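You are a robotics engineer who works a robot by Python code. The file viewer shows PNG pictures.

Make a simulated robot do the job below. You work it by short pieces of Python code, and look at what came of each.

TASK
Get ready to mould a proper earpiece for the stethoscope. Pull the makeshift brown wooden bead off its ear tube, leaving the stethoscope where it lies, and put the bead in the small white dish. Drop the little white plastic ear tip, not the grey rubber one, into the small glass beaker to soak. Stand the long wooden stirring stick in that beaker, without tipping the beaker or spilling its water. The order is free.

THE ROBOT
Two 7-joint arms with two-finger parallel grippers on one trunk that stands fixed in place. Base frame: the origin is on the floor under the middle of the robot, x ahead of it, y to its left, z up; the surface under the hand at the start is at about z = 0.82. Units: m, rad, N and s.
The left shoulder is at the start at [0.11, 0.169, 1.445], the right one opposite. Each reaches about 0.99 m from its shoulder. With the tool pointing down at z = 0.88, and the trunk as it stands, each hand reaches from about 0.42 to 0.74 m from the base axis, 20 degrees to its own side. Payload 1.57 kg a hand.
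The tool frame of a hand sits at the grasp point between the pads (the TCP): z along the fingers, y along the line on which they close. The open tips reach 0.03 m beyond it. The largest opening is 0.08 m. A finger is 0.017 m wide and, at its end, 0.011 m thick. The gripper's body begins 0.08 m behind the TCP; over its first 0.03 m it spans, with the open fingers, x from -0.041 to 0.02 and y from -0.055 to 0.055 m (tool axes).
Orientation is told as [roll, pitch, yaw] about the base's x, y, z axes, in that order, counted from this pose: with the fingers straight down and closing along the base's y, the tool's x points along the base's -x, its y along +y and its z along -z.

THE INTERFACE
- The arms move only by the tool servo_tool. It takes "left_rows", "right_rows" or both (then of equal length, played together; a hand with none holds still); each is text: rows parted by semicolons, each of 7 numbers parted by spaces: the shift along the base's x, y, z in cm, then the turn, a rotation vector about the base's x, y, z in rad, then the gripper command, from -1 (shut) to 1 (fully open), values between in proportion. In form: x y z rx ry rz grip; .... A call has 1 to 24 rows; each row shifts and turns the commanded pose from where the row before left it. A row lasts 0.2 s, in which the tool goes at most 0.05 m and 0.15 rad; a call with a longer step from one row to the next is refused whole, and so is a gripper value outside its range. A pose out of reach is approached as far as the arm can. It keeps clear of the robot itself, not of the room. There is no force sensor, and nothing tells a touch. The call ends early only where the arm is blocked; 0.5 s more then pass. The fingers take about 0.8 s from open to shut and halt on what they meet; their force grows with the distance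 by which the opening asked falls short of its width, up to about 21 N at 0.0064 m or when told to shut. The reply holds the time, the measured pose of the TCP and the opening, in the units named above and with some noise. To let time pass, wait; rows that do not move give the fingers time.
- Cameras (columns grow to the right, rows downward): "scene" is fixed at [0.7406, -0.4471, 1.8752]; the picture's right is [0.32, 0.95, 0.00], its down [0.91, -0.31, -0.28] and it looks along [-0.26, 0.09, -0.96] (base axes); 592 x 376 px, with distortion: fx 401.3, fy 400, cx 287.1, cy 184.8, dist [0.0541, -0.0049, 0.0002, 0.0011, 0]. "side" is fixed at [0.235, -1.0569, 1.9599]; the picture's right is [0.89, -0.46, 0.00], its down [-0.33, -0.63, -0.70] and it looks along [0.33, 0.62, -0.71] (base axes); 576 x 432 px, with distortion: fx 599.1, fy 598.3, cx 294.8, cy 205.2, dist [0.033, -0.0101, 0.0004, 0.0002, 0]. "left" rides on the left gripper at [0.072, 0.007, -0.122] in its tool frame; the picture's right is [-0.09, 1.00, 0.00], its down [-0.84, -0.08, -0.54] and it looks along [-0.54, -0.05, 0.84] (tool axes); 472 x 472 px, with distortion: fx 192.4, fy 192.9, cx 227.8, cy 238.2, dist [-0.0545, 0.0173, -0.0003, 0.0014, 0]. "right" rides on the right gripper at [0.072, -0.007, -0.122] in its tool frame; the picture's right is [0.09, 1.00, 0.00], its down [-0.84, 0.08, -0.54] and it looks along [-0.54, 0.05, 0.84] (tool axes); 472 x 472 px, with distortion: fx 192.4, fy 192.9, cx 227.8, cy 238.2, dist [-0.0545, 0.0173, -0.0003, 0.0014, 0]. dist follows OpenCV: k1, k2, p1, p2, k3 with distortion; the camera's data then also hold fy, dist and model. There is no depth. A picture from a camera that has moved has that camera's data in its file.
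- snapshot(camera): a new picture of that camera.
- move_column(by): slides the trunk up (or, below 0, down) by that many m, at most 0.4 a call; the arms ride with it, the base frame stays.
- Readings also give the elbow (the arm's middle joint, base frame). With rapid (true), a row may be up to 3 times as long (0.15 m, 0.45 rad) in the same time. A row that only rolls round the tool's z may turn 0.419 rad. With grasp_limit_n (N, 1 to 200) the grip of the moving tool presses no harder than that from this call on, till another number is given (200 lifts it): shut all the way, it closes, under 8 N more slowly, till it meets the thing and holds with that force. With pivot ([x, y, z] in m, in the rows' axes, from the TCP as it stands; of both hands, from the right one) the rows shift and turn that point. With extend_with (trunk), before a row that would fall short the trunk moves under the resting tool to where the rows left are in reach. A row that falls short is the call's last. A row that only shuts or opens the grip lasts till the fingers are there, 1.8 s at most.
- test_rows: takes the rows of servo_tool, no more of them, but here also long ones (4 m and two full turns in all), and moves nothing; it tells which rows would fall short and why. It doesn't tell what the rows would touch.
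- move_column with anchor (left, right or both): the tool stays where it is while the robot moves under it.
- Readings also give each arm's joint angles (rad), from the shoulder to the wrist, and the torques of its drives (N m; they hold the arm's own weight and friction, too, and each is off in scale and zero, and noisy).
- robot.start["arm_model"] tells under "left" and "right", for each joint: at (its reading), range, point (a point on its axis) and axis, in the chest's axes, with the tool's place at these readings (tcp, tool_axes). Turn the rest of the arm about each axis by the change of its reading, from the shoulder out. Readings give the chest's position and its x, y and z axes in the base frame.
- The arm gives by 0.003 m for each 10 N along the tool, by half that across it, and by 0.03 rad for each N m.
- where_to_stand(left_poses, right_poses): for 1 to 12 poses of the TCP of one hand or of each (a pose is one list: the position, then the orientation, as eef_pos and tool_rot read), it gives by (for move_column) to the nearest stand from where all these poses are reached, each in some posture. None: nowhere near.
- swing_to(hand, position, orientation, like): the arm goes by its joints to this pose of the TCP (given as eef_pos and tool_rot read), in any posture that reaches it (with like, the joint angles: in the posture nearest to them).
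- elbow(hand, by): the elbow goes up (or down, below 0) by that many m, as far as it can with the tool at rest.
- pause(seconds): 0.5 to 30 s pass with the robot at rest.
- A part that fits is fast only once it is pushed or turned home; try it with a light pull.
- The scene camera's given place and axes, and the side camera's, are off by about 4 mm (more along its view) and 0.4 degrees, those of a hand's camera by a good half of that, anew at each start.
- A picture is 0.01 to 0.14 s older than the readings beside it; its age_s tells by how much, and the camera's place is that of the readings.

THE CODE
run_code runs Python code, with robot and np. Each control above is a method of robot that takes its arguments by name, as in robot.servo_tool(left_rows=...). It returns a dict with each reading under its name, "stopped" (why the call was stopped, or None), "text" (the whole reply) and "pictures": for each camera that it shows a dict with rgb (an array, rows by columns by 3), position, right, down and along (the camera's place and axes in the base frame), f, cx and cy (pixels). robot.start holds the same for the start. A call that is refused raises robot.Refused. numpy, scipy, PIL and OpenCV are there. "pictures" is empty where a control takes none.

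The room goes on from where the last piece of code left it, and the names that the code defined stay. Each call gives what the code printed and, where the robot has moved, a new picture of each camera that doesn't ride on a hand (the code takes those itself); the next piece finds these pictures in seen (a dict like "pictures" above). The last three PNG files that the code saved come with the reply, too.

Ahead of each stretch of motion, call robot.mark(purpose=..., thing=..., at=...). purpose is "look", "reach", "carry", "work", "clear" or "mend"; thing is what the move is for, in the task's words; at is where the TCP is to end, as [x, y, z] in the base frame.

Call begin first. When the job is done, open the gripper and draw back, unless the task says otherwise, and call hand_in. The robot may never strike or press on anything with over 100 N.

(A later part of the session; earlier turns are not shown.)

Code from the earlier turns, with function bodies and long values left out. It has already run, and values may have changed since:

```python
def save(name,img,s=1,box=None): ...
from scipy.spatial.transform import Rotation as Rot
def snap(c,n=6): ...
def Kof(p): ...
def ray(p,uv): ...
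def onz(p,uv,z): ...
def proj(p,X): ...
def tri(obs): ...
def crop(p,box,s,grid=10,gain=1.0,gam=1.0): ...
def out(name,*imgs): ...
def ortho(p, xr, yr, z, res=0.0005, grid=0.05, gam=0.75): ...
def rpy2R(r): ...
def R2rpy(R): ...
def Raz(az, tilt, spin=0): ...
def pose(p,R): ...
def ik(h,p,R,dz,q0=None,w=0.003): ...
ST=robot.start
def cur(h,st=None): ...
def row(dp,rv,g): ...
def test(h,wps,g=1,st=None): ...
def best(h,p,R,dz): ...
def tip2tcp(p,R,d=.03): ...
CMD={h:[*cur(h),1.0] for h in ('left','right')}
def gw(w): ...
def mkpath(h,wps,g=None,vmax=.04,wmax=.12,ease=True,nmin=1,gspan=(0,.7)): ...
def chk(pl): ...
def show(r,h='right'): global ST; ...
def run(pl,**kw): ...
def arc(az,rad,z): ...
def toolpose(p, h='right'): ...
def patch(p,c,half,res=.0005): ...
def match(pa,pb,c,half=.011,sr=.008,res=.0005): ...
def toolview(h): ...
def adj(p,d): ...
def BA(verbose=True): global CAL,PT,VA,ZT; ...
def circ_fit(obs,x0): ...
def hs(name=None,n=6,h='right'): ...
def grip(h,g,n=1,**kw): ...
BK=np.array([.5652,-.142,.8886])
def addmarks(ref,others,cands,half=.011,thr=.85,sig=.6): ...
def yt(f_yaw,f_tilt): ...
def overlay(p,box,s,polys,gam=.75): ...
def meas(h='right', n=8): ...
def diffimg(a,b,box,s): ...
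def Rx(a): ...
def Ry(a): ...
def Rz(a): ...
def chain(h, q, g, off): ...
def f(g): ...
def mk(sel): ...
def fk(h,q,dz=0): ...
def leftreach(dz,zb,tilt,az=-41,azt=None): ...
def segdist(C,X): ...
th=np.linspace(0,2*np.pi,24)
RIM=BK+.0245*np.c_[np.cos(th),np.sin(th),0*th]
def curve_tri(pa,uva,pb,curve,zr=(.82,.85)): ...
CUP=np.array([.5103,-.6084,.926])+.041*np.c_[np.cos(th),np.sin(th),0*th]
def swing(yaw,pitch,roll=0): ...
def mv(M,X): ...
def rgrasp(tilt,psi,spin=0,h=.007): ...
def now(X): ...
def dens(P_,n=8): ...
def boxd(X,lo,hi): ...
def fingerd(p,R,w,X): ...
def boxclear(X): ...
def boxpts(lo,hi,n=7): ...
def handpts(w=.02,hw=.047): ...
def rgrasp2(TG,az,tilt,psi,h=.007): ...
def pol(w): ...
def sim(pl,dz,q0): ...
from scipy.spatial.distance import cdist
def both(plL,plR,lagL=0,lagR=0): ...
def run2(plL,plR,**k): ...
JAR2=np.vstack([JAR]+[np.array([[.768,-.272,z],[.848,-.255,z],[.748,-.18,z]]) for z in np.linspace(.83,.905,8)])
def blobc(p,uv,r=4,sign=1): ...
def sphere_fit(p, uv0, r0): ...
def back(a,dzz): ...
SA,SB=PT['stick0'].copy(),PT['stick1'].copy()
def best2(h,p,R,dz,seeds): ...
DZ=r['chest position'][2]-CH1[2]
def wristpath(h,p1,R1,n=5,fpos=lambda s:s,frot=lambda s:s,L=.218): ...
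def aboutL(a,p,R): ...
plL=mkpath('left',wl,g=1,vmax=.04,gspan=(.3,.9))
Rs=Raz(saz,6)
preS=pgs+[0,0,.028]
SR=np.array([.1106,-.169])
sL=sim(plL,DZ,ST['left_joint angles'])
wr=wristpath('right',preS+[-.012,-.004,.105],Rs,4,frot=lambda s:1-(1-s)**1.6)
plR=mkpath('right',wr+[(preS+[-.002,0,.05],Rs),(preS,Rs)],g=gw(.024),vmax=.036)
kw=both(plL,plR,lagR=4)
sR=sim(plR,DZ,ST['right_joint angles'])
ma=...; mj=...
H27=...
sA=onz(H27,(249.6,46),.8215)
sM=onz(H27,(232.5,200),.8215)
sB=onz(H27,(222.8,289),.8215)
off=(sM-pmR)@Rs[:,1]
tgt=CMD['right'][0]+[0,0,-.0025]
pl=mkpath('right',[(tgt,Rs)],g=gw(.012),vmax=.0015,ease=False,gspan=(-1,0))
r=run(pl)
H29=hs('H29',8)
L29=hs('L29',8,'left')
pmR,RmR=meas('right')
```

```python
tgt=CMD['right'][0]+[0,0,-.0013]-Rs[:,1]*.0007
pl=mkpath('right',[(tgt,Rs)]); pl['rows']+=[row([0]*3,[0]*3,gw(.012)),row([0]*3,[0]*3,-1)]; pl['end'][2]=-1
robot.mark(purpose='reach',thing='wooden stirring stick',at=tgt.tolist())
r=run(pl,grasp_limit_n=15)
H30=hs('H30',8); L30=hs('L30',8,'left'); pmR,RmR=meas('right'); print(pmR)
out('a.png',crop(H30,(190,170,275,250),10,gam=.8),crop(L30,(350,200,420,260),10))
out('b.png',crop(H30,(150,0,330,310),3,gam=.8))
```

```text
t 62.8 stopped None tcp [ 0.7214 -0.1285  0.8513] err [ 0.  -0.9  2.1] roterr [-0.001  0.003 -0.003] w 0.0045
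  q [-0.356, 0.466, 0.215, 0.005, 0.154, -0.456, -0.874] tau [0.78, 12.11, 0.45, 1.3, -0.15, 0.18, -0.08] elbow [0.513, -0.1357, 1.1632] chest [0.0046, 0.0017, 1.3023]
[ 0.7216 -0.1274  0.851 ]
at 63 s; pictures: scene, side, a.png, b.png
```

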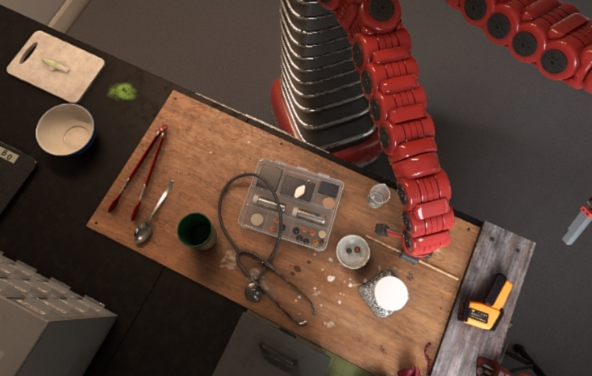

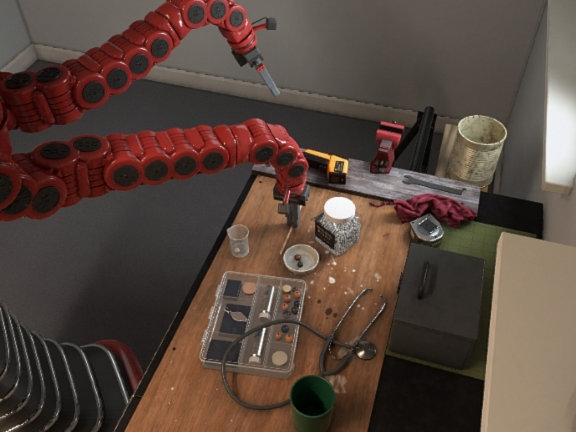

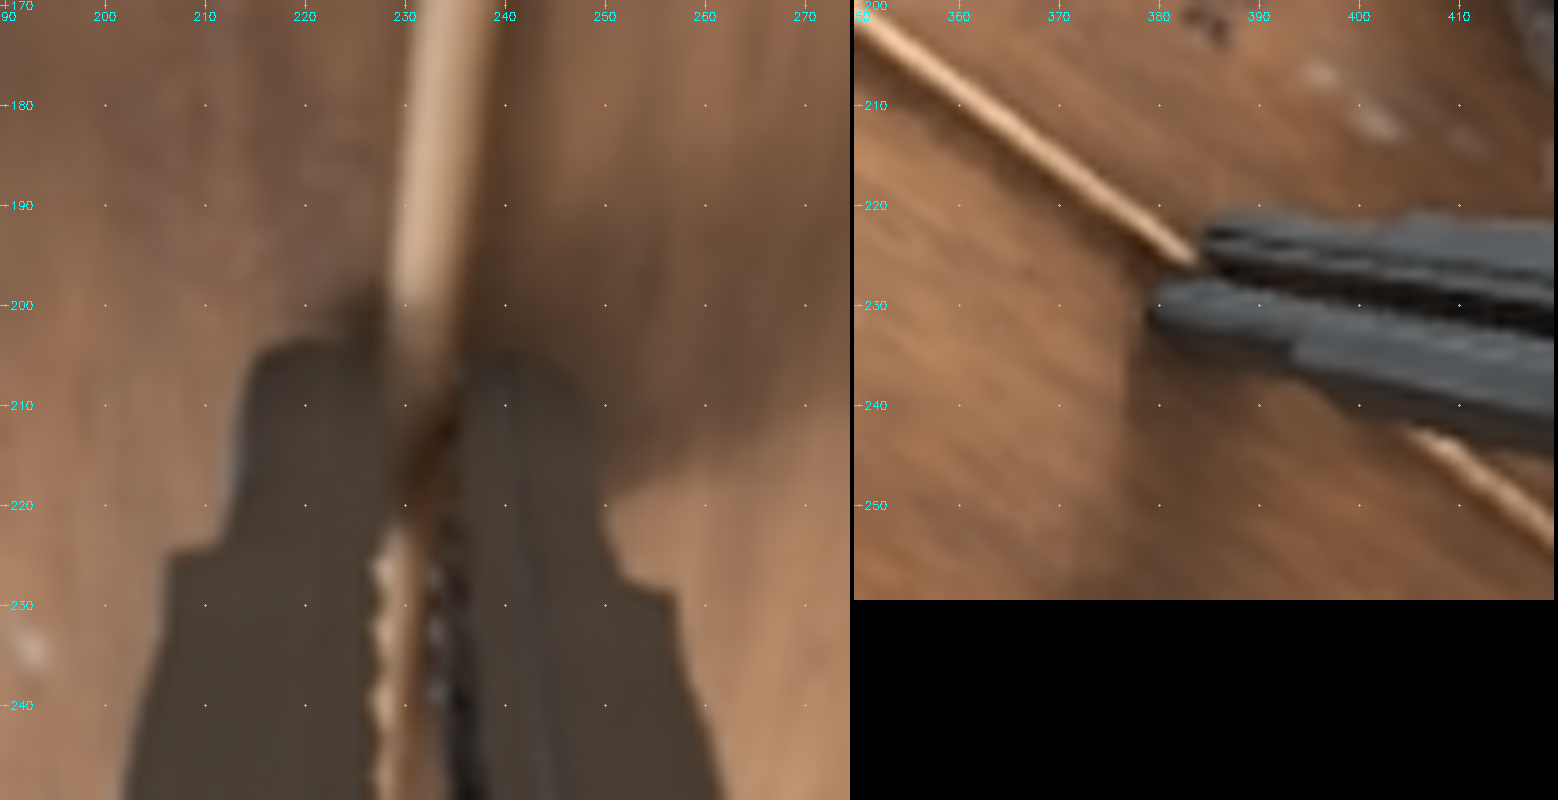

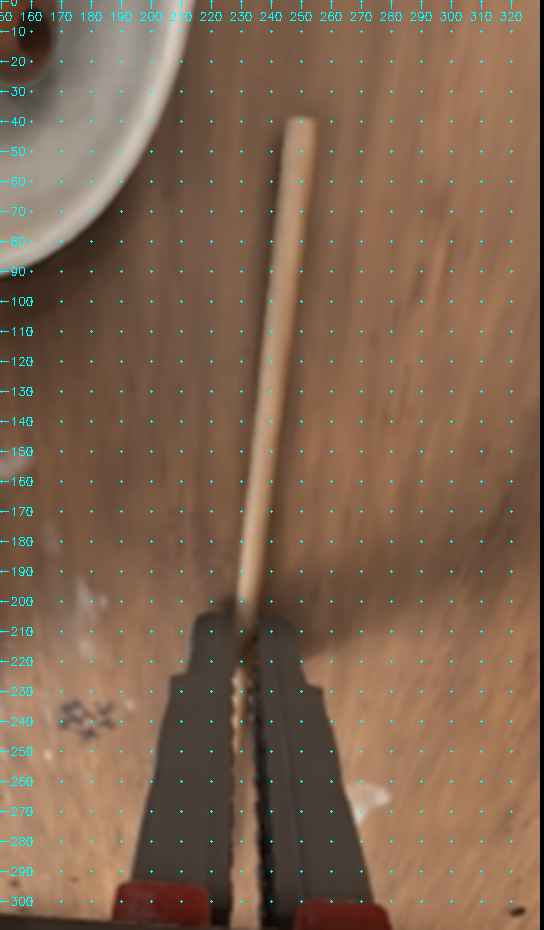

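```python
pg=np.array([.7214,-.1278,.851]); CMD['right'][0]=pg.copy()
A0=onz(H30,(250,38.8),.8218); M0=onz(H30,(232.4,200),.8218); d0=(M0-A0)/np.linalg.norm(M0-A0)
At=RmR.T@(A0-pmR); dt=RmR.T@d0; print('A in tool',At,'dir',dt)
def stickpose(A,phi,elev):
    R=Raz(phi,6+elev); return np.array(A)-R@At,R
PHI=90; EL=66
Aend=np.array([BK[0]+.001,BK[1]+.002,.903])
wps=[stickpose(A0+[-.003,.003,.045],46,1),stickpose(A0+[-.015,.01,.085],53,12),stickpose([.60,-.168,.918],68,36),stickpose([.575,-.147,.915],83,57),stickpose(Aend,PHI,EL)]
pl=mkpath('right',wps,vmax=.03,wmax=.11)
r=chk(pl)
sR=sim(pl,DZ,ST['right_joint angles']); CL=fk('left',ST['left_joint angles'],DZ)[2]; pLh,RLh=cur('left'); XL=pLh+handpts(.08,.055)@RLh.T
DISH=np.array([.677,-.253,.847])+.043*np.c_[np.cos(th),np.sin(th),0*th]
for i,b_ in enumerate(sR):
    A=pl['P'][i]+pl['R'][i]@At; St=A+np.outer(np.linspace(0,.252,50),pl['R'][i]@dt)
    print(i,'A',A.round(3),'B',St[-1].round(3),'stick: rim %.3f jar %.3f dish %.3f left %.3f'%(cdist(St,RIM).min(),cdist(St,JAR2).min(),cdist(St,DISH).min(),min(cdist(St,XL).min(),segdist(CL,St)-.06)),'hand: jar %.3f rim %.3f low %.3f'%(cdist(b_[1],JAR2).min(),cdist(b_[1],RIM).min(),b_[1][:,2].min()),'e %.3f'%b_[3],b_[2].round(2))
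```

```text
A in tool [ 0.1079 -0.0002  0.0184] dir [-0.9948  0.0065  0.1014]
15 rows: every row is in reach
0 A [ 0.647 -0.203  0.821] B [ 0.824 -0.023  0.822] stick: rim 0.102 jar 0.057 dish 0.030 left 0.261 hand: jar 0.026 rim 0.085 low 0.820 e 0.000 [-0.32  0.47  0.19  0.01  0.14 -0.46 -0.87]
1 A [ 0.647 -0.202  0.837] B [ 0.823 -0.021  0.839] stick: rim 0.093 jar 0.057 dish 0.020 left 0.246 hand: jar 0.030 rim 0.098 low 0.836 e 0.000 [-0.41  0.48  0.25  0.    0.15 -0.47 -0.9 ]
2 A [ 0.645 -0.2    0.862] B [ 0.819 -0.018  0.867] stick: rim 0.078 jar 0.061 dish 0.025 left 0.221 hand: jar 0.035 rim 0.106 low 0.862 e 0.000 [-0.54  0.49  0.34  0.    0.16 -0.48 -0.95]
3 A [ 0.642 -0.197  0.885] B [ 0.806 -0.007  0.91 ] stick: rim 0.070 jar 0.070 dish 0.045 left 0.181 hand: jar 0.045 rim 0.103 low 0.894 e 0.000 [-0.75  0.51  0.5   0.    0.21 -0.49 -1.1 ]
4 A [ 0.634 -0.193  0.904] B [0.784 0.003 0.952] stick: rim 0.063 jar 0.084 dish 0.065 left 0.146 hand: jar 0.065 rim 0.100 low 0.922 e 0.000 [-0.91  0.44  0.63  0.08  0.51 -0.56 -1.15]
5 A [ 0.627 -0.189  0.911] B [0.762 0.011 0.982] stick: rim 0.058 jar 0.099 dish 0.075 left 0.127 hand: jar 0.083 rim 0.097 low 0.938 e 0.000 [-0.72  0.31  0.63  0.22  1.06 -0.62 -0.9 ]
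6 A [ 0.619 -0.183  0.916] B [0.738 0.017 1.01 ] stick: rim 0.051 jar 0.115 dish 0.084 left 0.119 hand: jar 0.101 rim 0.096 low 0.951 e 0.000 [-0.57  0.27  0.63  0.27  1.33 -0.62 -0.83]
7 A [ 0.61  -0.177  0.918] B [0.713 0.021 1.035] stick: rim 0.044 jar 0.130 dish 0.092 left 0.119 hand: jar 0.120 rim 0.097 low 0.963 e 0.000 [-0.46  0.24  0.63  0.31  1.53 -0.6  -0.82]
8 A [ 0.603 -0.171  0.918] B [0.688 0.022 1.056] stick: rim 0.038 jar 0.142 dish 0.098 left 0.127 hand: jar 0.136 rim 0.099 low 0.972 e 0.000 [-0.36  0.22  0.63  0.33  1.69 -0.58 -0.86]
9 A [ 0.597 -0.165  0.918] B [0.664 0.02  1.075] stick: rim 0.033 jar 0.151 dish 0.104 left 0.130 hand: jar 0.151 rim 0.102 low 0.979 e 0.000 [-0.28  0.21  0.61  0.33  1.81 -0.57 -0.93]
10 A [ 0.589 -0.16   0.918] B [0.641 0.014 1.093] stick: rim 0.030 jar 0.160 dish 0.111 left 0.141 hand: jar 0.164 rim 0.105 low 0.986 e 0.000 [-0.22  0.21  0.59  0.33  1.9  -0.58 -1.01]
11 A [ 0.583 -0.155  0.917] B [0.619 0.005 1.109] stick: rim 0.029 jar 0.168 dish 0.117 left 0.157 hand: jar 0.172 rim 0.109 low 0.992 e 0.000 [-0.16  0.21  0.56  0.32  1.97 -0.59 -1.11]
12 A [ 0.577 -0.149  0.916] B [ 0.598 -0.006  1.122] stick: rim 0.029 jar 0.174 dish 0.123 left 0.173 hand: jar 0.173 rim 0.112 low 0.995 e 0.000 [-0.12  0.21  0.53  0.3   2.01 -0.61 -1.21]
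13 A [ 0.572 -0.144  0.912] B [ 0.581 -0.019  1.131] stick: rim 0.030 jar 0.180 dish 0.127 left 0.170 hand: jar 0.170 rim 0.113 low 0.981 e 0.000 [-0.09  0.22  0.49  0.28  2.02 -0.64 -1.32]
14 A [ 0.568 -0.141  0.907] B [ 0.57  -0.031  1.133] stick: rim 0.028 jar 0.184 dish 0.128 left 0.173 hand: jar 0.166 rim 0.109 low 0.967 e 0.000 [-0.06  0.23  0.46  0.25  2.   -0.67 -1.41]
15 A [ 0.566 -0.14   0.903] B [ 0.565 -0.038  1.134] stick: rim 0.027 jar 0.186 dish 0.128 left 0.176 hand: jar 0.163 rim 0.107 low 0.959 e 0.001 [-0.03  0.23  0.43  0.24  1.98 -0.68 -1.44]
at 63 s; pictures: scene, side
```

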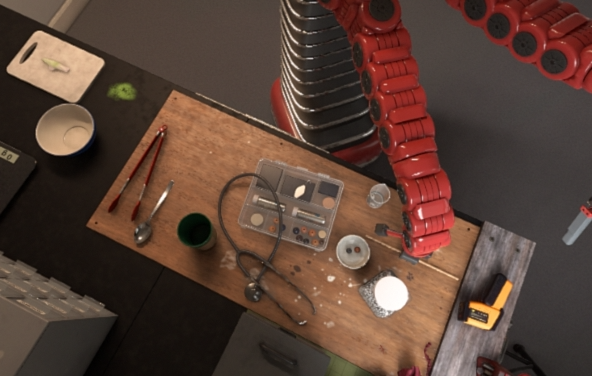

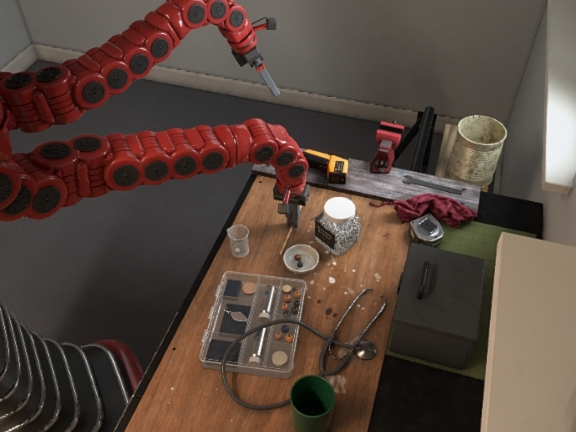

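```python
def plan_all(PHI,EL):
    dphi=np.array([np.cos(np.radians(PHI)),np.sin(np.radians(PHI)),0]); side=np.array([dphi[1],-dphi[0],0])
    Aend=np.r_[BK[:2],.903]+dphi*.002+side*.001; Afin=np.r_[BK[:2],.8235]-dphi*.0135+side*.002
    f=lambda s:45+(PHI-45)*s
    wps=[stickpose(A0+[-.003,.003,.045],46,1),stickpose(A0+[-.015,.01,.085],f(.18),12),stickpose([.60,-.168,.918],f(.5),36),stickpose([.575,-.147,.915],f(.85),EL-9),stickpose(Aend,PHI,EL)]
    p1=mkpath('right',wps,vmax=.03,wmax=.11); sv=CMD['right']; CMD['right']=list(p1['end'])
    p2=mkpath('right',[stickpose(Afin,PHI,EL)],vmax=.016); CMD['right']=sv
    return p1,p2
for PHI in (95,90,80,70):
    p1,p2=plan_all(PHI,66); rows=p1['rows']+p2['rows']
    print(PHI,len(rows),robot.test_rows(right_rows=';'.join(rows))['text'])
    s1=sim(p1,DZ,ST['right_joint angles']); s2=sim(p2,DZ,s1[-1][2])
    print('   ',s1[-1][2].round(2),s2[-1][2].round(2),'err %.4f'%s2[-1][3],'chain',s2[-1][0][5:].round(2).tolist(),'hand low %.3f'%s2[-1][1][:,2].min(),'rim %.3f'%cdist(s2[-1][1],RIM).min())
```

```text
95 21 right hand would fall short: row 14, 15, 17 (row 14: joint 6 at its end (1 is at the shoulder); short by 0.006 m and 0.052 rad; another posture of the arm reaches the last pose; with extend_with the robot looks for a place from which the rows are in reach)
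    [-0.06  0.23  0.44  0.24  2.   -0.68 -1.46] [-0.    0.23  0.37  0.2   1.76 -0.68 -1.72] err 0.0079 chain [[0.22, -0.19, 1.11], [0.24, -0.22, 1.08], [0.28, -0.26, 1.05], [0.32, -0.3, 1.03], [0.37, -0.33, 1.03], [0.47, -0.39, 1.03], [0.53, -0.38, 1.02], [0.56, -0.34, 1.01], [0.56, -0.13, 0.93]] hand low 0.880 rim 0.026
90 21 right hand would fall short: row 20 (row 20: joint 6 at its end (1 is at the shoulder); short by 0.007 m and 0.0 rad; another posture of the arm reaches the last pose; with extend_with the robot looks for a place from which the rows are in reach)
    [-0.03  0.23  0.43  0.24  1.98 -0.68 -1.44] [ 0.03  0.23  0.35  0.2   1.75 -0.68 -1.7 ] err 0.0021 chain [[0.22, -0.19, 1.11], [0.24, -0.23, 1.08], [0.28, -0.27, 1.05], [0.32, -0.3, 1.03], [0.37, -0.34, 1.03], [0.47, -0.39, 1.03], [0.52, -0.38, 1.02], [0.56, -0.34, 1.0], [0.57, -0.14, 0.93]] hand low 0.880 rim 0.026
80 20 every row is in reach
    [ 0.01  0.18  0.46  0.3   2.1  -0.6  -1.31] [ 0.01  0.17  0.41  0.24  1.95 -0.61 -1.57] err 0.0000 chain [[0.19, -0.19, 1.09], [0.21, -0.23, 1.06], [0.24, -0.27, 1.04], [0.28, -0.31, 1.02], [0.33, -0.34, 1.01], [0.44, -0.39, 1.02], [0.49, -0.38, 1.02], [0.53, -0.34, 1.0], [0.57, -0.14, 0.93]] hand low 0.880 rim 0.026
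70 19 every row is in reach
    [ 0.1   0.14  0.47  0.37  2.13 -0.51 -1.17] [ 0.08  0.12  0.42  0.32  2.03 -0.52 -1.42] err 0.0000 chain [[0.16, -0.2, 1.08], [0.17, -0.24, 1.05], [0.2, -0.28, 1.02], [0.24, -0.32, 1.0], [0.29, -0.35, 1.0], [0.4, -0.38, 1.01], [0.45, -0.37, 1.01], [0.5, -0.34, 1.0], [0.57, -0.14, 0.93]] hand low 0.880 rim 0.026
at 63 s; pictures: scene, side
```

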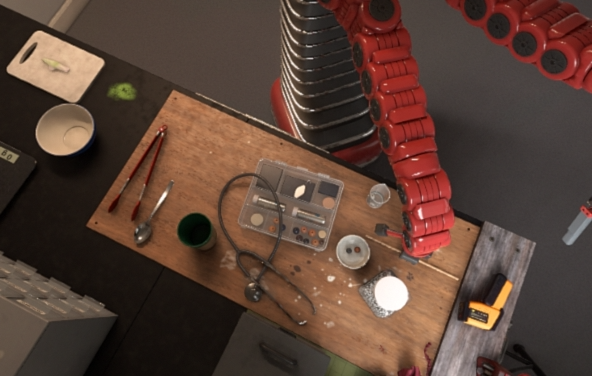

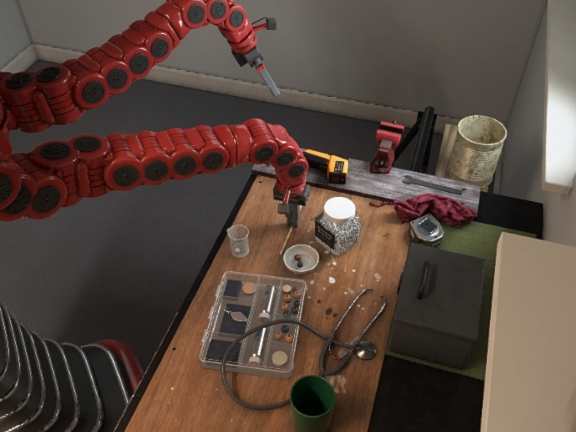

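```python
PHI=79; p1,p2=plan_all(PHI,66)
r=robot.test_rows(right_rows=';'.join(p1['rows']+p2['rows'])); print(r['text'])
if 'every row' in r['text']:
    robot.mark(purpose='carry',thing='wooden stirring stick',at=p1['end'][0].tolist())
    r=run(p1)
    H31=hs('H31',8); L31=hs('L31',8,'left'); S31=adj(snap('scene',8),CAL['scene']); D31=adj(snap('side',8),CAL['side']); pmR,RmR=meas('right')
    St=pmR+(At+np.outer(np.linspace(0,.252,12),dt))@RmR.T; print(St[0],St[-1])
    RIMc=BK+.0243*np.c_[np.cos(th),np.sin(th),0*th]
    out('a.png',overlay(H31,(130,0,340,240),4,[(St,(0,255,0)),(RIMc,(255,0,0))]))
    out('b.png',overlay(L31,(370,250,472,350),7,[(St,(0,255,0)),(RIMc,(255,0,0))]),overlay(S31,(350,160,450,230),7,[(St,(0,255,0)),(RIMc,(255,0,0))]))
```

```text
every row is in reach
t 67.3 stopped None tcp [ 0.5676 -0.1244  1.0095] err [-1.8  0.2 -1.8] roterr [-0.001  0.007 -0.004] w 0.0046
  q [0.251, 0.183, 0.291, 0.36, 1.88, -0.607, -1.182] tau [-0.86, 10.89, 1.21, 1.8, 1.68, 0.28, -0.11] elbow [0.3347, -0.3501, 1.0206] chest [0.0042, -0.0008, 1.2988]
[ 0.5645 -0.1406  0.8999] [ 0.5841 -0.0402  1.1303]
at 67 s; pictures: scene, side, a.png, b.png
```

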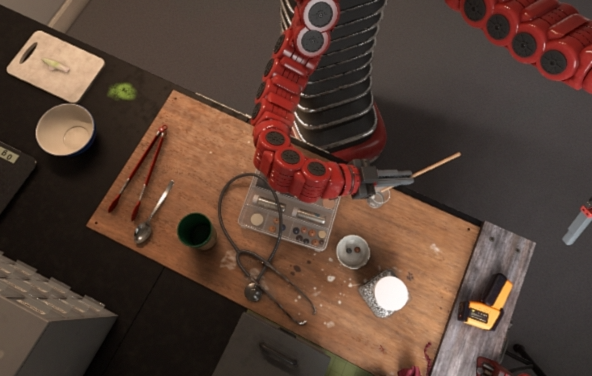

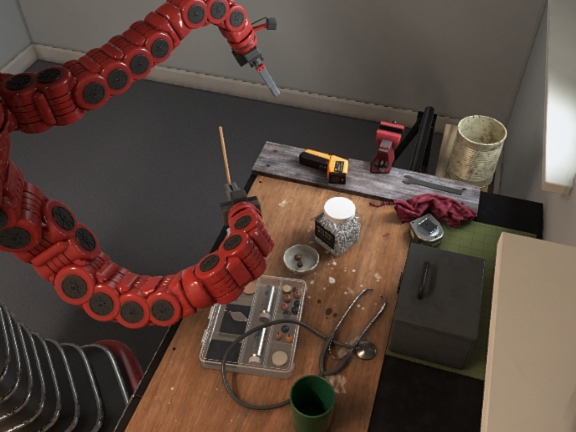

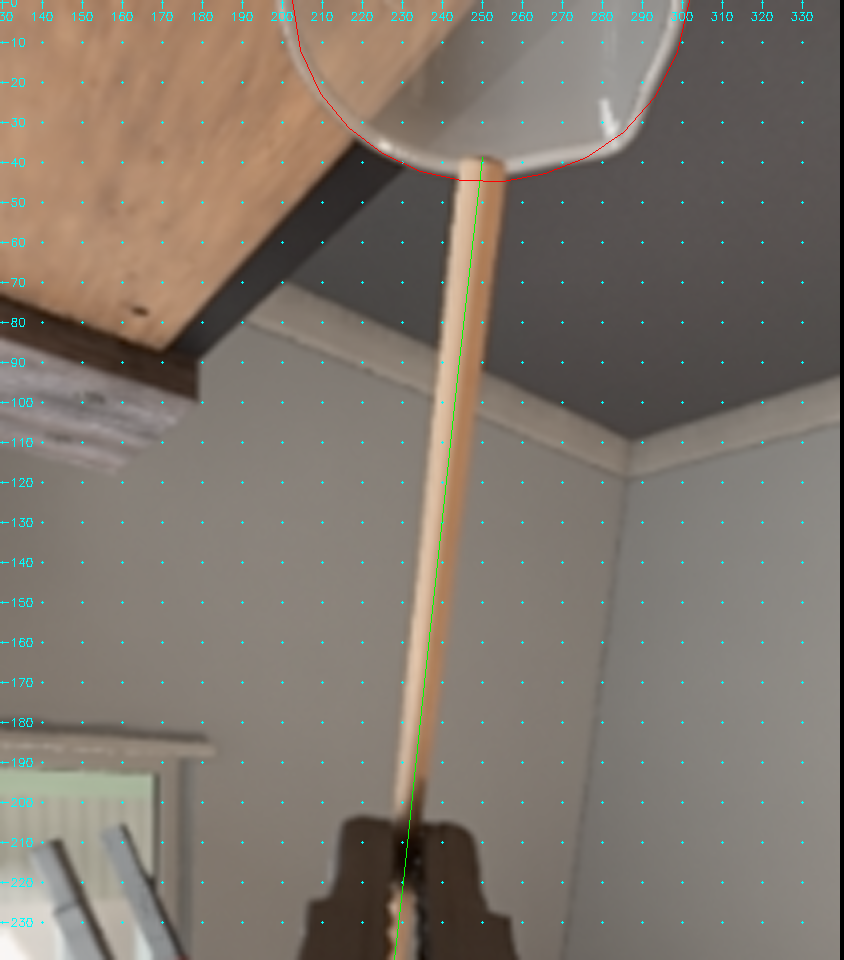

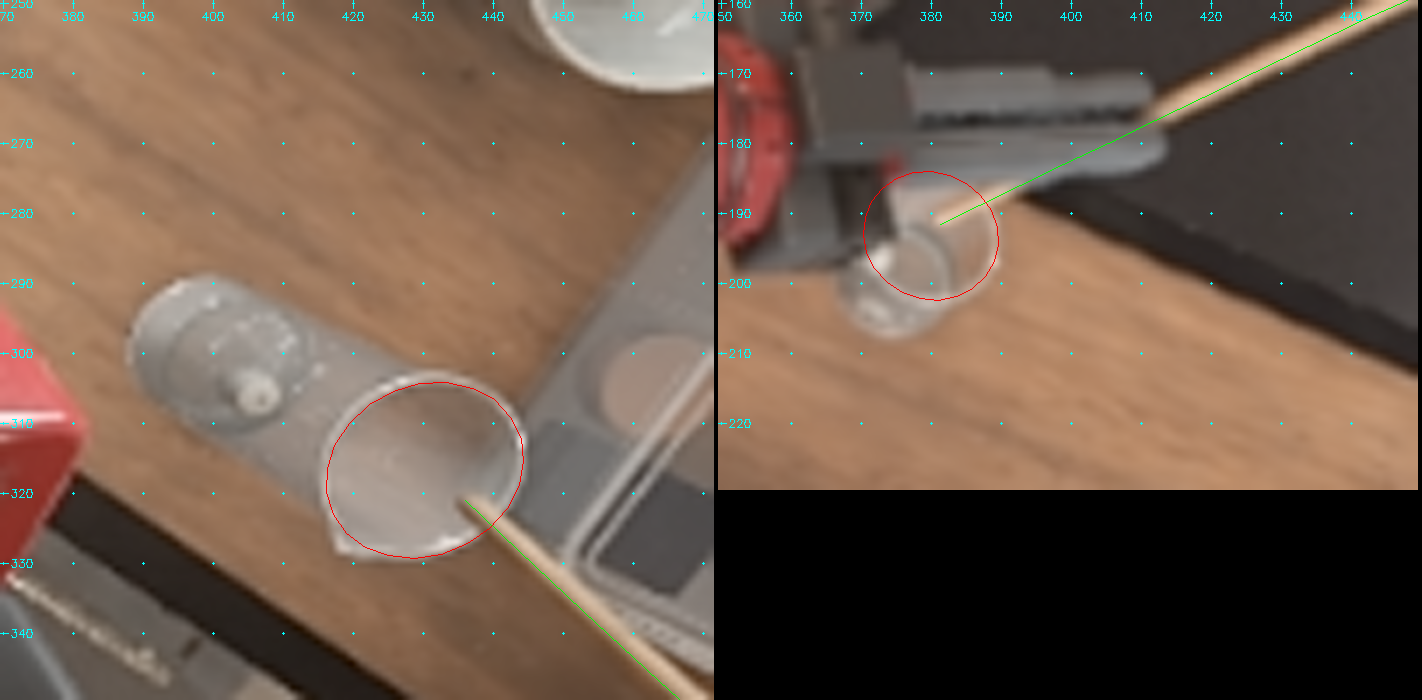

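```python
dphi=np.array([np.cos(np.radians(PHI)),np.sin(np.radians(PHI)),0]); side=np.array([dphi[1],-dphi[0],0])
Anow=St[0].copy(); Rk=CMD['right'][1]; CMD['right'][0]=pmR.copy()
A1=np.r_[BK[:2],.829]-dphi*.0115+side*.002
tgt=pmR+(A1-Anow)
pl=mkpath('right',[(tgt,Rk)],vmax=.015)
r=chk(pl)
def views_stick():
    global H32,L32,S32,pmR,RmR,St
    H32=hs(None,8); L32=hs(None,8,'left'); S32=adj(snap('scene',8),CAL['scene']); pmR,RmR=meas('right')
    St=pmR+(At+np.outer(np.linspace(0,.252,12),dt))@RmR.T; print('A',St[0],'rel',(St[0]-BK)@dphi,(St[0]-BK)@side)
    BOT=np.r_[BK[:2],.821]+.0205*np.c_[np.cos(th),np.sin(th),0*th]
    out('a.png',overlay(H32,(160,0,330,230),4,[(St,(0,255,0)),(RIMc,(255,0,0)),(BOT,(255,0,0))]),crop(H32,(160,0,330,230),4,gam=.75))
    out('b.png',crop(L32,(375,270,465,350),9,gam=.9),crop(S32,(355,170,415,220),12,gam=.9))
if 'every row' in r['text']:
    robot.mark(purpose='carry',thing='wooden stirring stick',at=tgt.tolist())
    r=run(pl); views_stick()
```

```text
6 rows: every row is in reach
t 69.0 stopped None tcp [ 0.5672 -0.1377  0.9389] err [-1.3  0.3  1.6] roterr [-0.002  0.006 -0.006] w 0.0046
  q [0.241, 0.173, 0.269, 0.305, 1.77, -0.616, -1.428] tau [0.32, 11.2, 1.18, 1.98, 1.89, 0.16, -0.09] elbow [0.3288, -0.3412, 0.9935] chest [0.0042, -0.0008, 1.2988]
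A [ 0.5646 -0.1541  0.8287] rel -0.01200724147056162 0.0017461694827363475
at 69 s; pictures: scene, side, a.png, b.png
```

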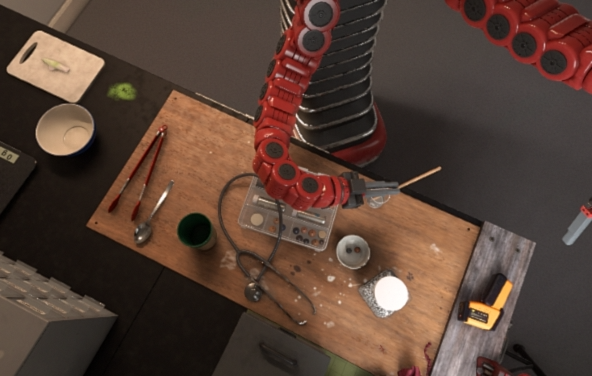

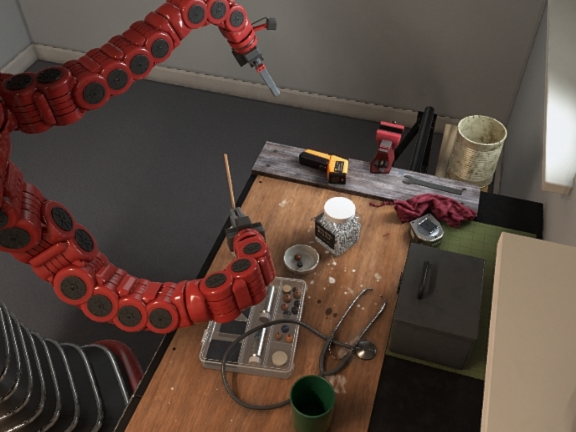

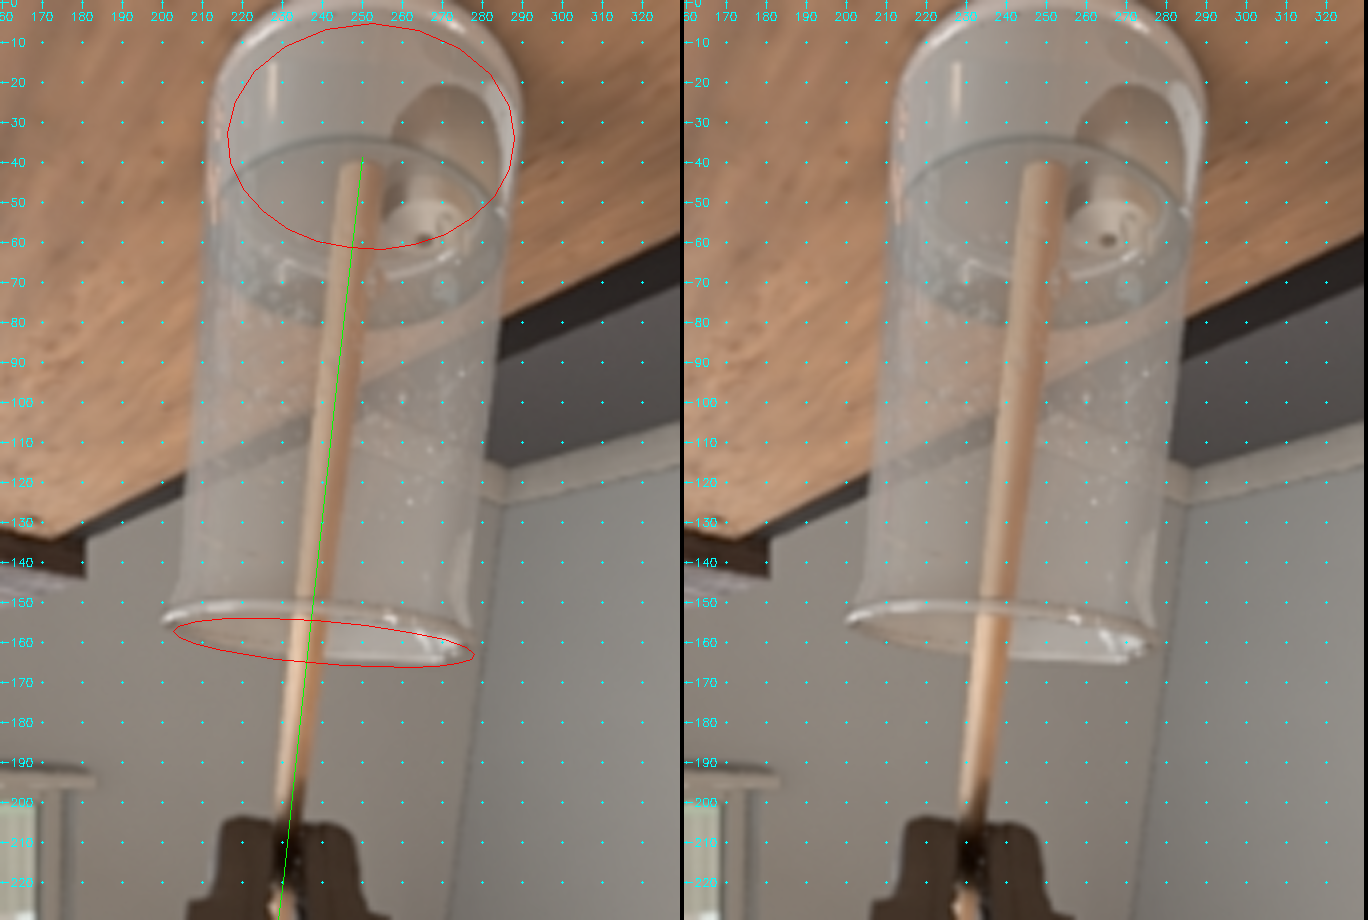

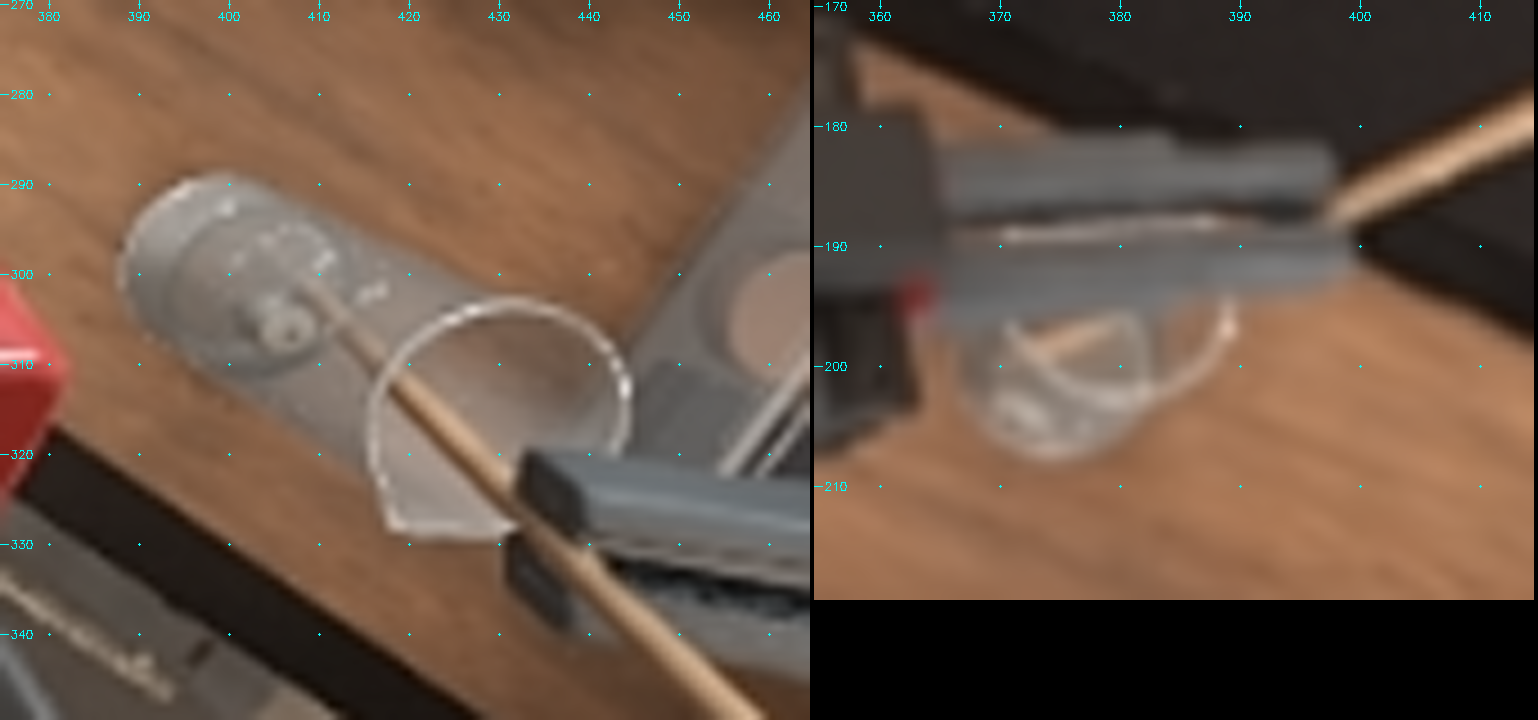

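```python
CMD['right'][0]=pmR.copy(); Rk=CMD['right'][1]
Anow=St[0].copy(); Mt=Rot.from_rotvec(-side*np.radians(1.0)).as_matrix(); print((Mt@[0,0,1.])@dphi)
tgt=Anow+Mt@(pmR-Anow)+[0,0,-.0065]-dphi*.002
pl=mkpath('right',[(tgt,Mt@Rk)],vmax=.0035,ease=False)
pl['rows']+=[row([0]*3,[0]*3,-1),row([0]*3,[0]*3,gw(.013)),row([0]*3,[0]*3,gw(.013))]; pl['end'][2]=gw(.013)
r=chk(pl)
if 'every row' in r['text']:
    robot.mark(purpose='carry',thing='wooden stirring stick',at=tgt.tolist())
    r=run(pl); views_stick()
```

```text
0.01745240643728351
5 rows: every row is in reach
t 70.2 stopped None tcp [ 0.5696 -0.1377  0.9311] err [1.8 0.7 1. ] roterr [ 0.     0.002 -0.005] w 0.0133
  q [0.185, 0.171, 0.304, 0.295, 1.805, -0.609, -1.464] tau [0.01, 10.71, 1.23, 2.1, 1.89, 0.11, -0.06] elbow [0.3282, -0.3437, 0.9964] chest [0.0035, -0.0002, 1.2996]
A [ 0.5651 -0.1556  0.8231] rel -0.013340692235454064 0.0024710271990767566
at 70 s; pictures: scene, side, a.png, b.png
```

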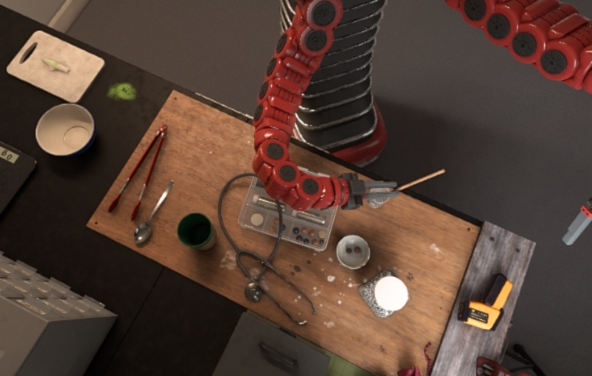

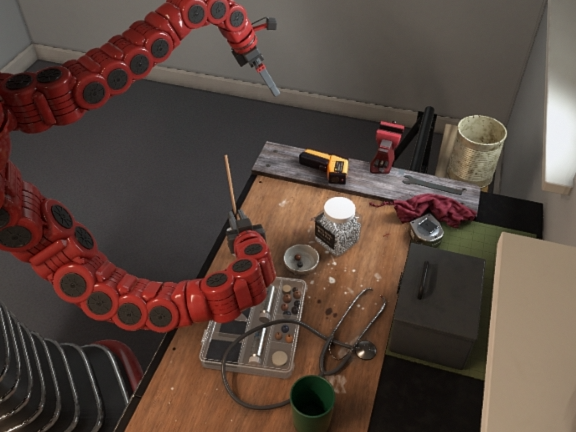

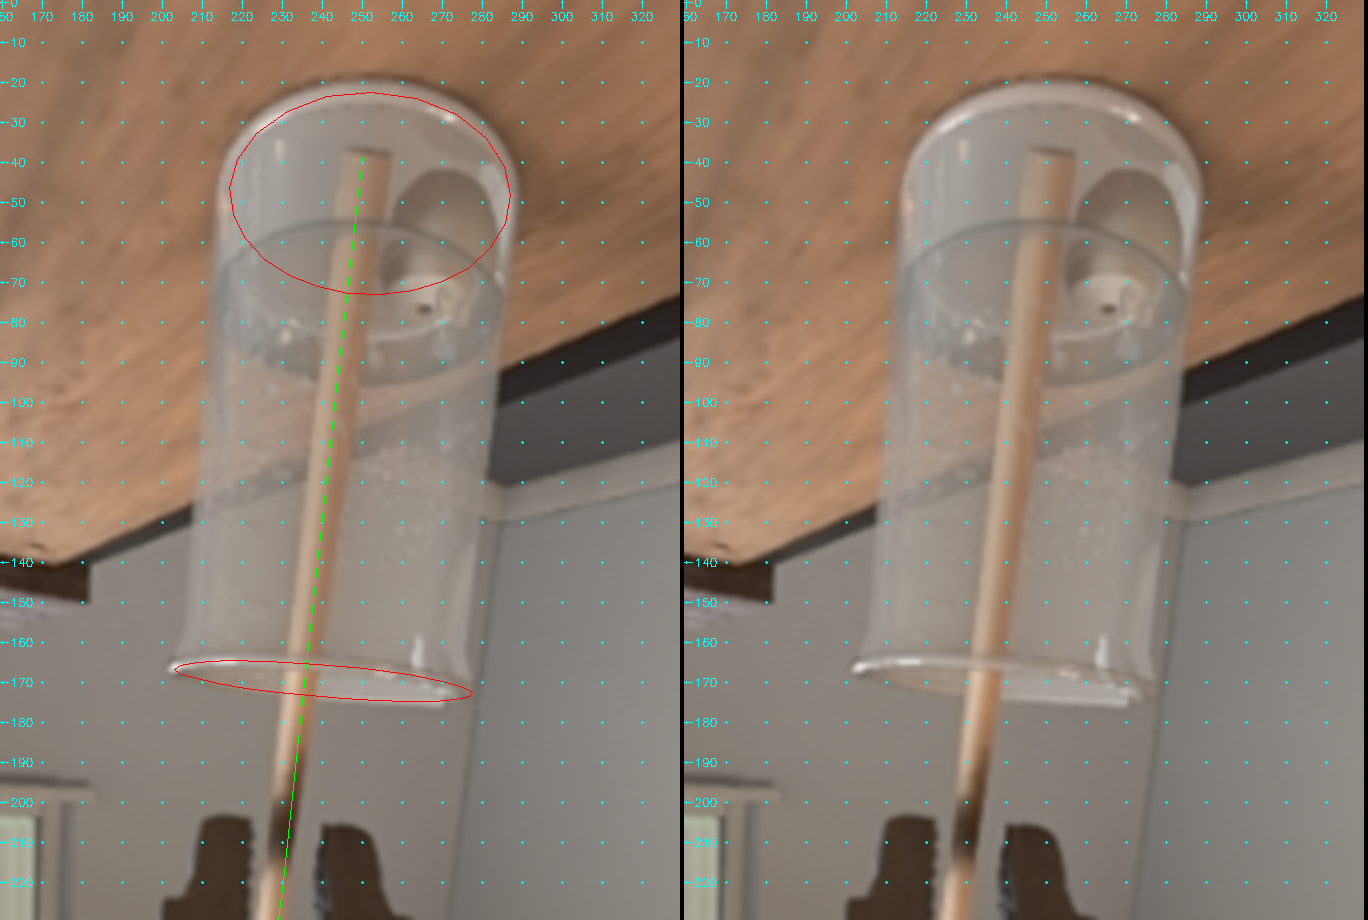

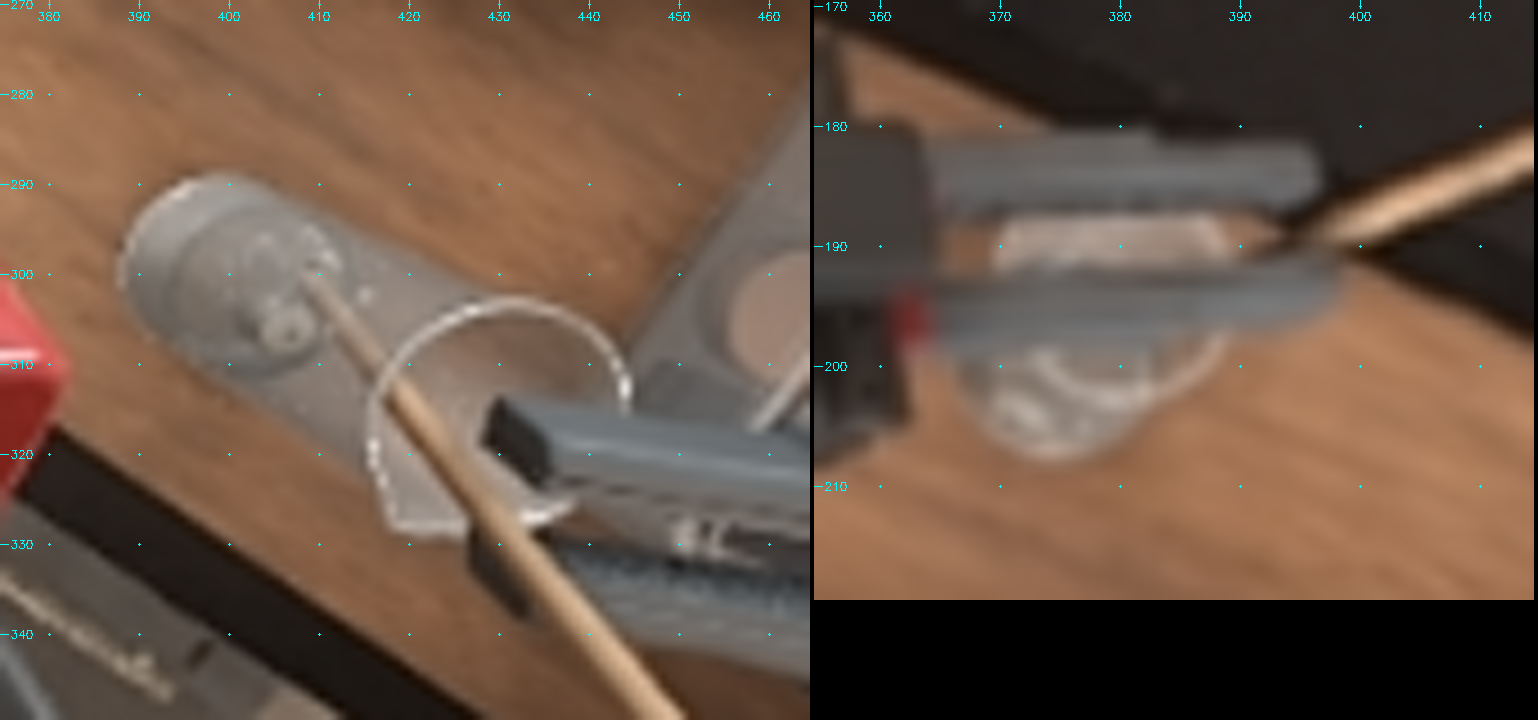

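```python
CMD['right'][0]=pmR.copy(); Rk=CMD['right'][1]
Rend=Raz(66,62)
wps=[(pmR-Rk[:,2]*.025+[0,0,.008],Rk),(pmR-dphi*.055+[.01,0,.05],Raz(74,68)),(pmR-dphi*.085+[.025,0,.10],Rend)]
pl=mkpath('right',wps,g=1,vmax=.026,gspan=(0,.8))
r=chk(pl)
sR=sim(pl,DZ,ST['right_joint angles'])
Stf=np.array([.565,-.156,.822])+np.outer(np.linspace(0,.252,60),dphi*np.sin(np.radians(27))+np.array([0,0,np.cos(np.radians(27))]))
for i,b_ in enumerate(sR):
    X=pl['P'][i]+handpts(min(.08,.013+.067*i/(.8*len(pl['rows']))),.05)@pl['R'][i].T
    print(i,pl['P'][i].round(3),'stick %.3f rim %.3f low %.3f armlow %.3f cup %.3f'%(cdist(X,Stf).min(),cdist(X,RIM).min(),X[:,2].min(),b_[0][5:11,2].min(),segdist(b_[0],CUP)),b_[2].round(2))
if 'every row' in r['text']:
    robot.mark(purpose='clear',thing='wooden stirring stick',at=wps[-1][0].tolist())
    r=run(pl)
    H33=hs(None,8); L33=hs(None,8,'left'); S33=adj(snap('scene',10),CAL['scene']); D33=adj(snap('side',10),CAL['side'])
    out('a.png',crop(H33,(0,0,472,330),2,grid=50,gam=.8),crop(L33,(340,200,472,420),3,grid=0))
    out('b.png',crop(S33,(200,150,480,345),5,grid=0,gam=.8))
    out('c.png',diffimg(VA['S'],S33,(90,100,540,376),3))
```

```text
6 rows: every row is in reach
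0 [ 0.568 -0.138  0.931] stick 0.007 rim 0.026 low 0.882 armlow 0.999 cup 0.210 [ 0.18  0.18  0.3   0.29  1.79 -0.61 -1.48]
1 [ 0.565 -0.151  0.939] stick 0.019 rim 0.033 low 0.889 armlow 1.004 cup 0.204 [ 0.21  0.18  0.31  0.28  1.8  -0.63 -1.48]
2 [ 0.564 -0.17   0.955] stick 0.042 rim 0.048 low 0.907 armlow 1.014 cup 0.200 [ 0.24  0.19  0.32  0.29  1.83 -0.63 -1.43]
3 [ 0.567 -0.189  0.977] stick 0.068 rim 0.070 low 0.934 armlow 1.025 cup 0.209 [ 0.27  0.19  0.35  0.31  1.87 -0.63 -1.34]
4 [ 0.571 -0.206  1.001] stick 0.092 rim 0.093 low 0.965 armlow 1.037 cup 0.230 [ 0.29  0.2   0.38  0.34  1.9  -0.62 -1.22]
5 [ 0.575 -0.217  1.02 ] stick 0.106 rim 0.113 low 0.990 armlow 1.049 cup 0.250 [ 0.31  0.21  0.4   0.35  1.91 -0.61 -1.13]
6 [ 0.577 -0.222  1.031] stick 0.112 rim 0.123 low 1.004 armlow 1.055 cup 0.261 [ 0.31  0.21  0.42  0.36  1.92 -0.61 -1.08]
t 72.0 stopped None tcp [ 0.5774 -0.2212  1.0324] err [0.3 0.4 1.3] roterr [ 0.002  0.006 -0.003] w 0.0802
  q [0.312, 0.209, 0.421, 0.368, 1.932, -0.602, -1.056] tau [0.31, 10.99, 1.58, 0.79, 1.62, 0.34, -0.05] elbow [0.3068, -0.3998, 1.0696] chest [0.0035, -0.0004, 1.2995]
at 72 s; pictures: scene, side, a.png, b.png, c.png
```

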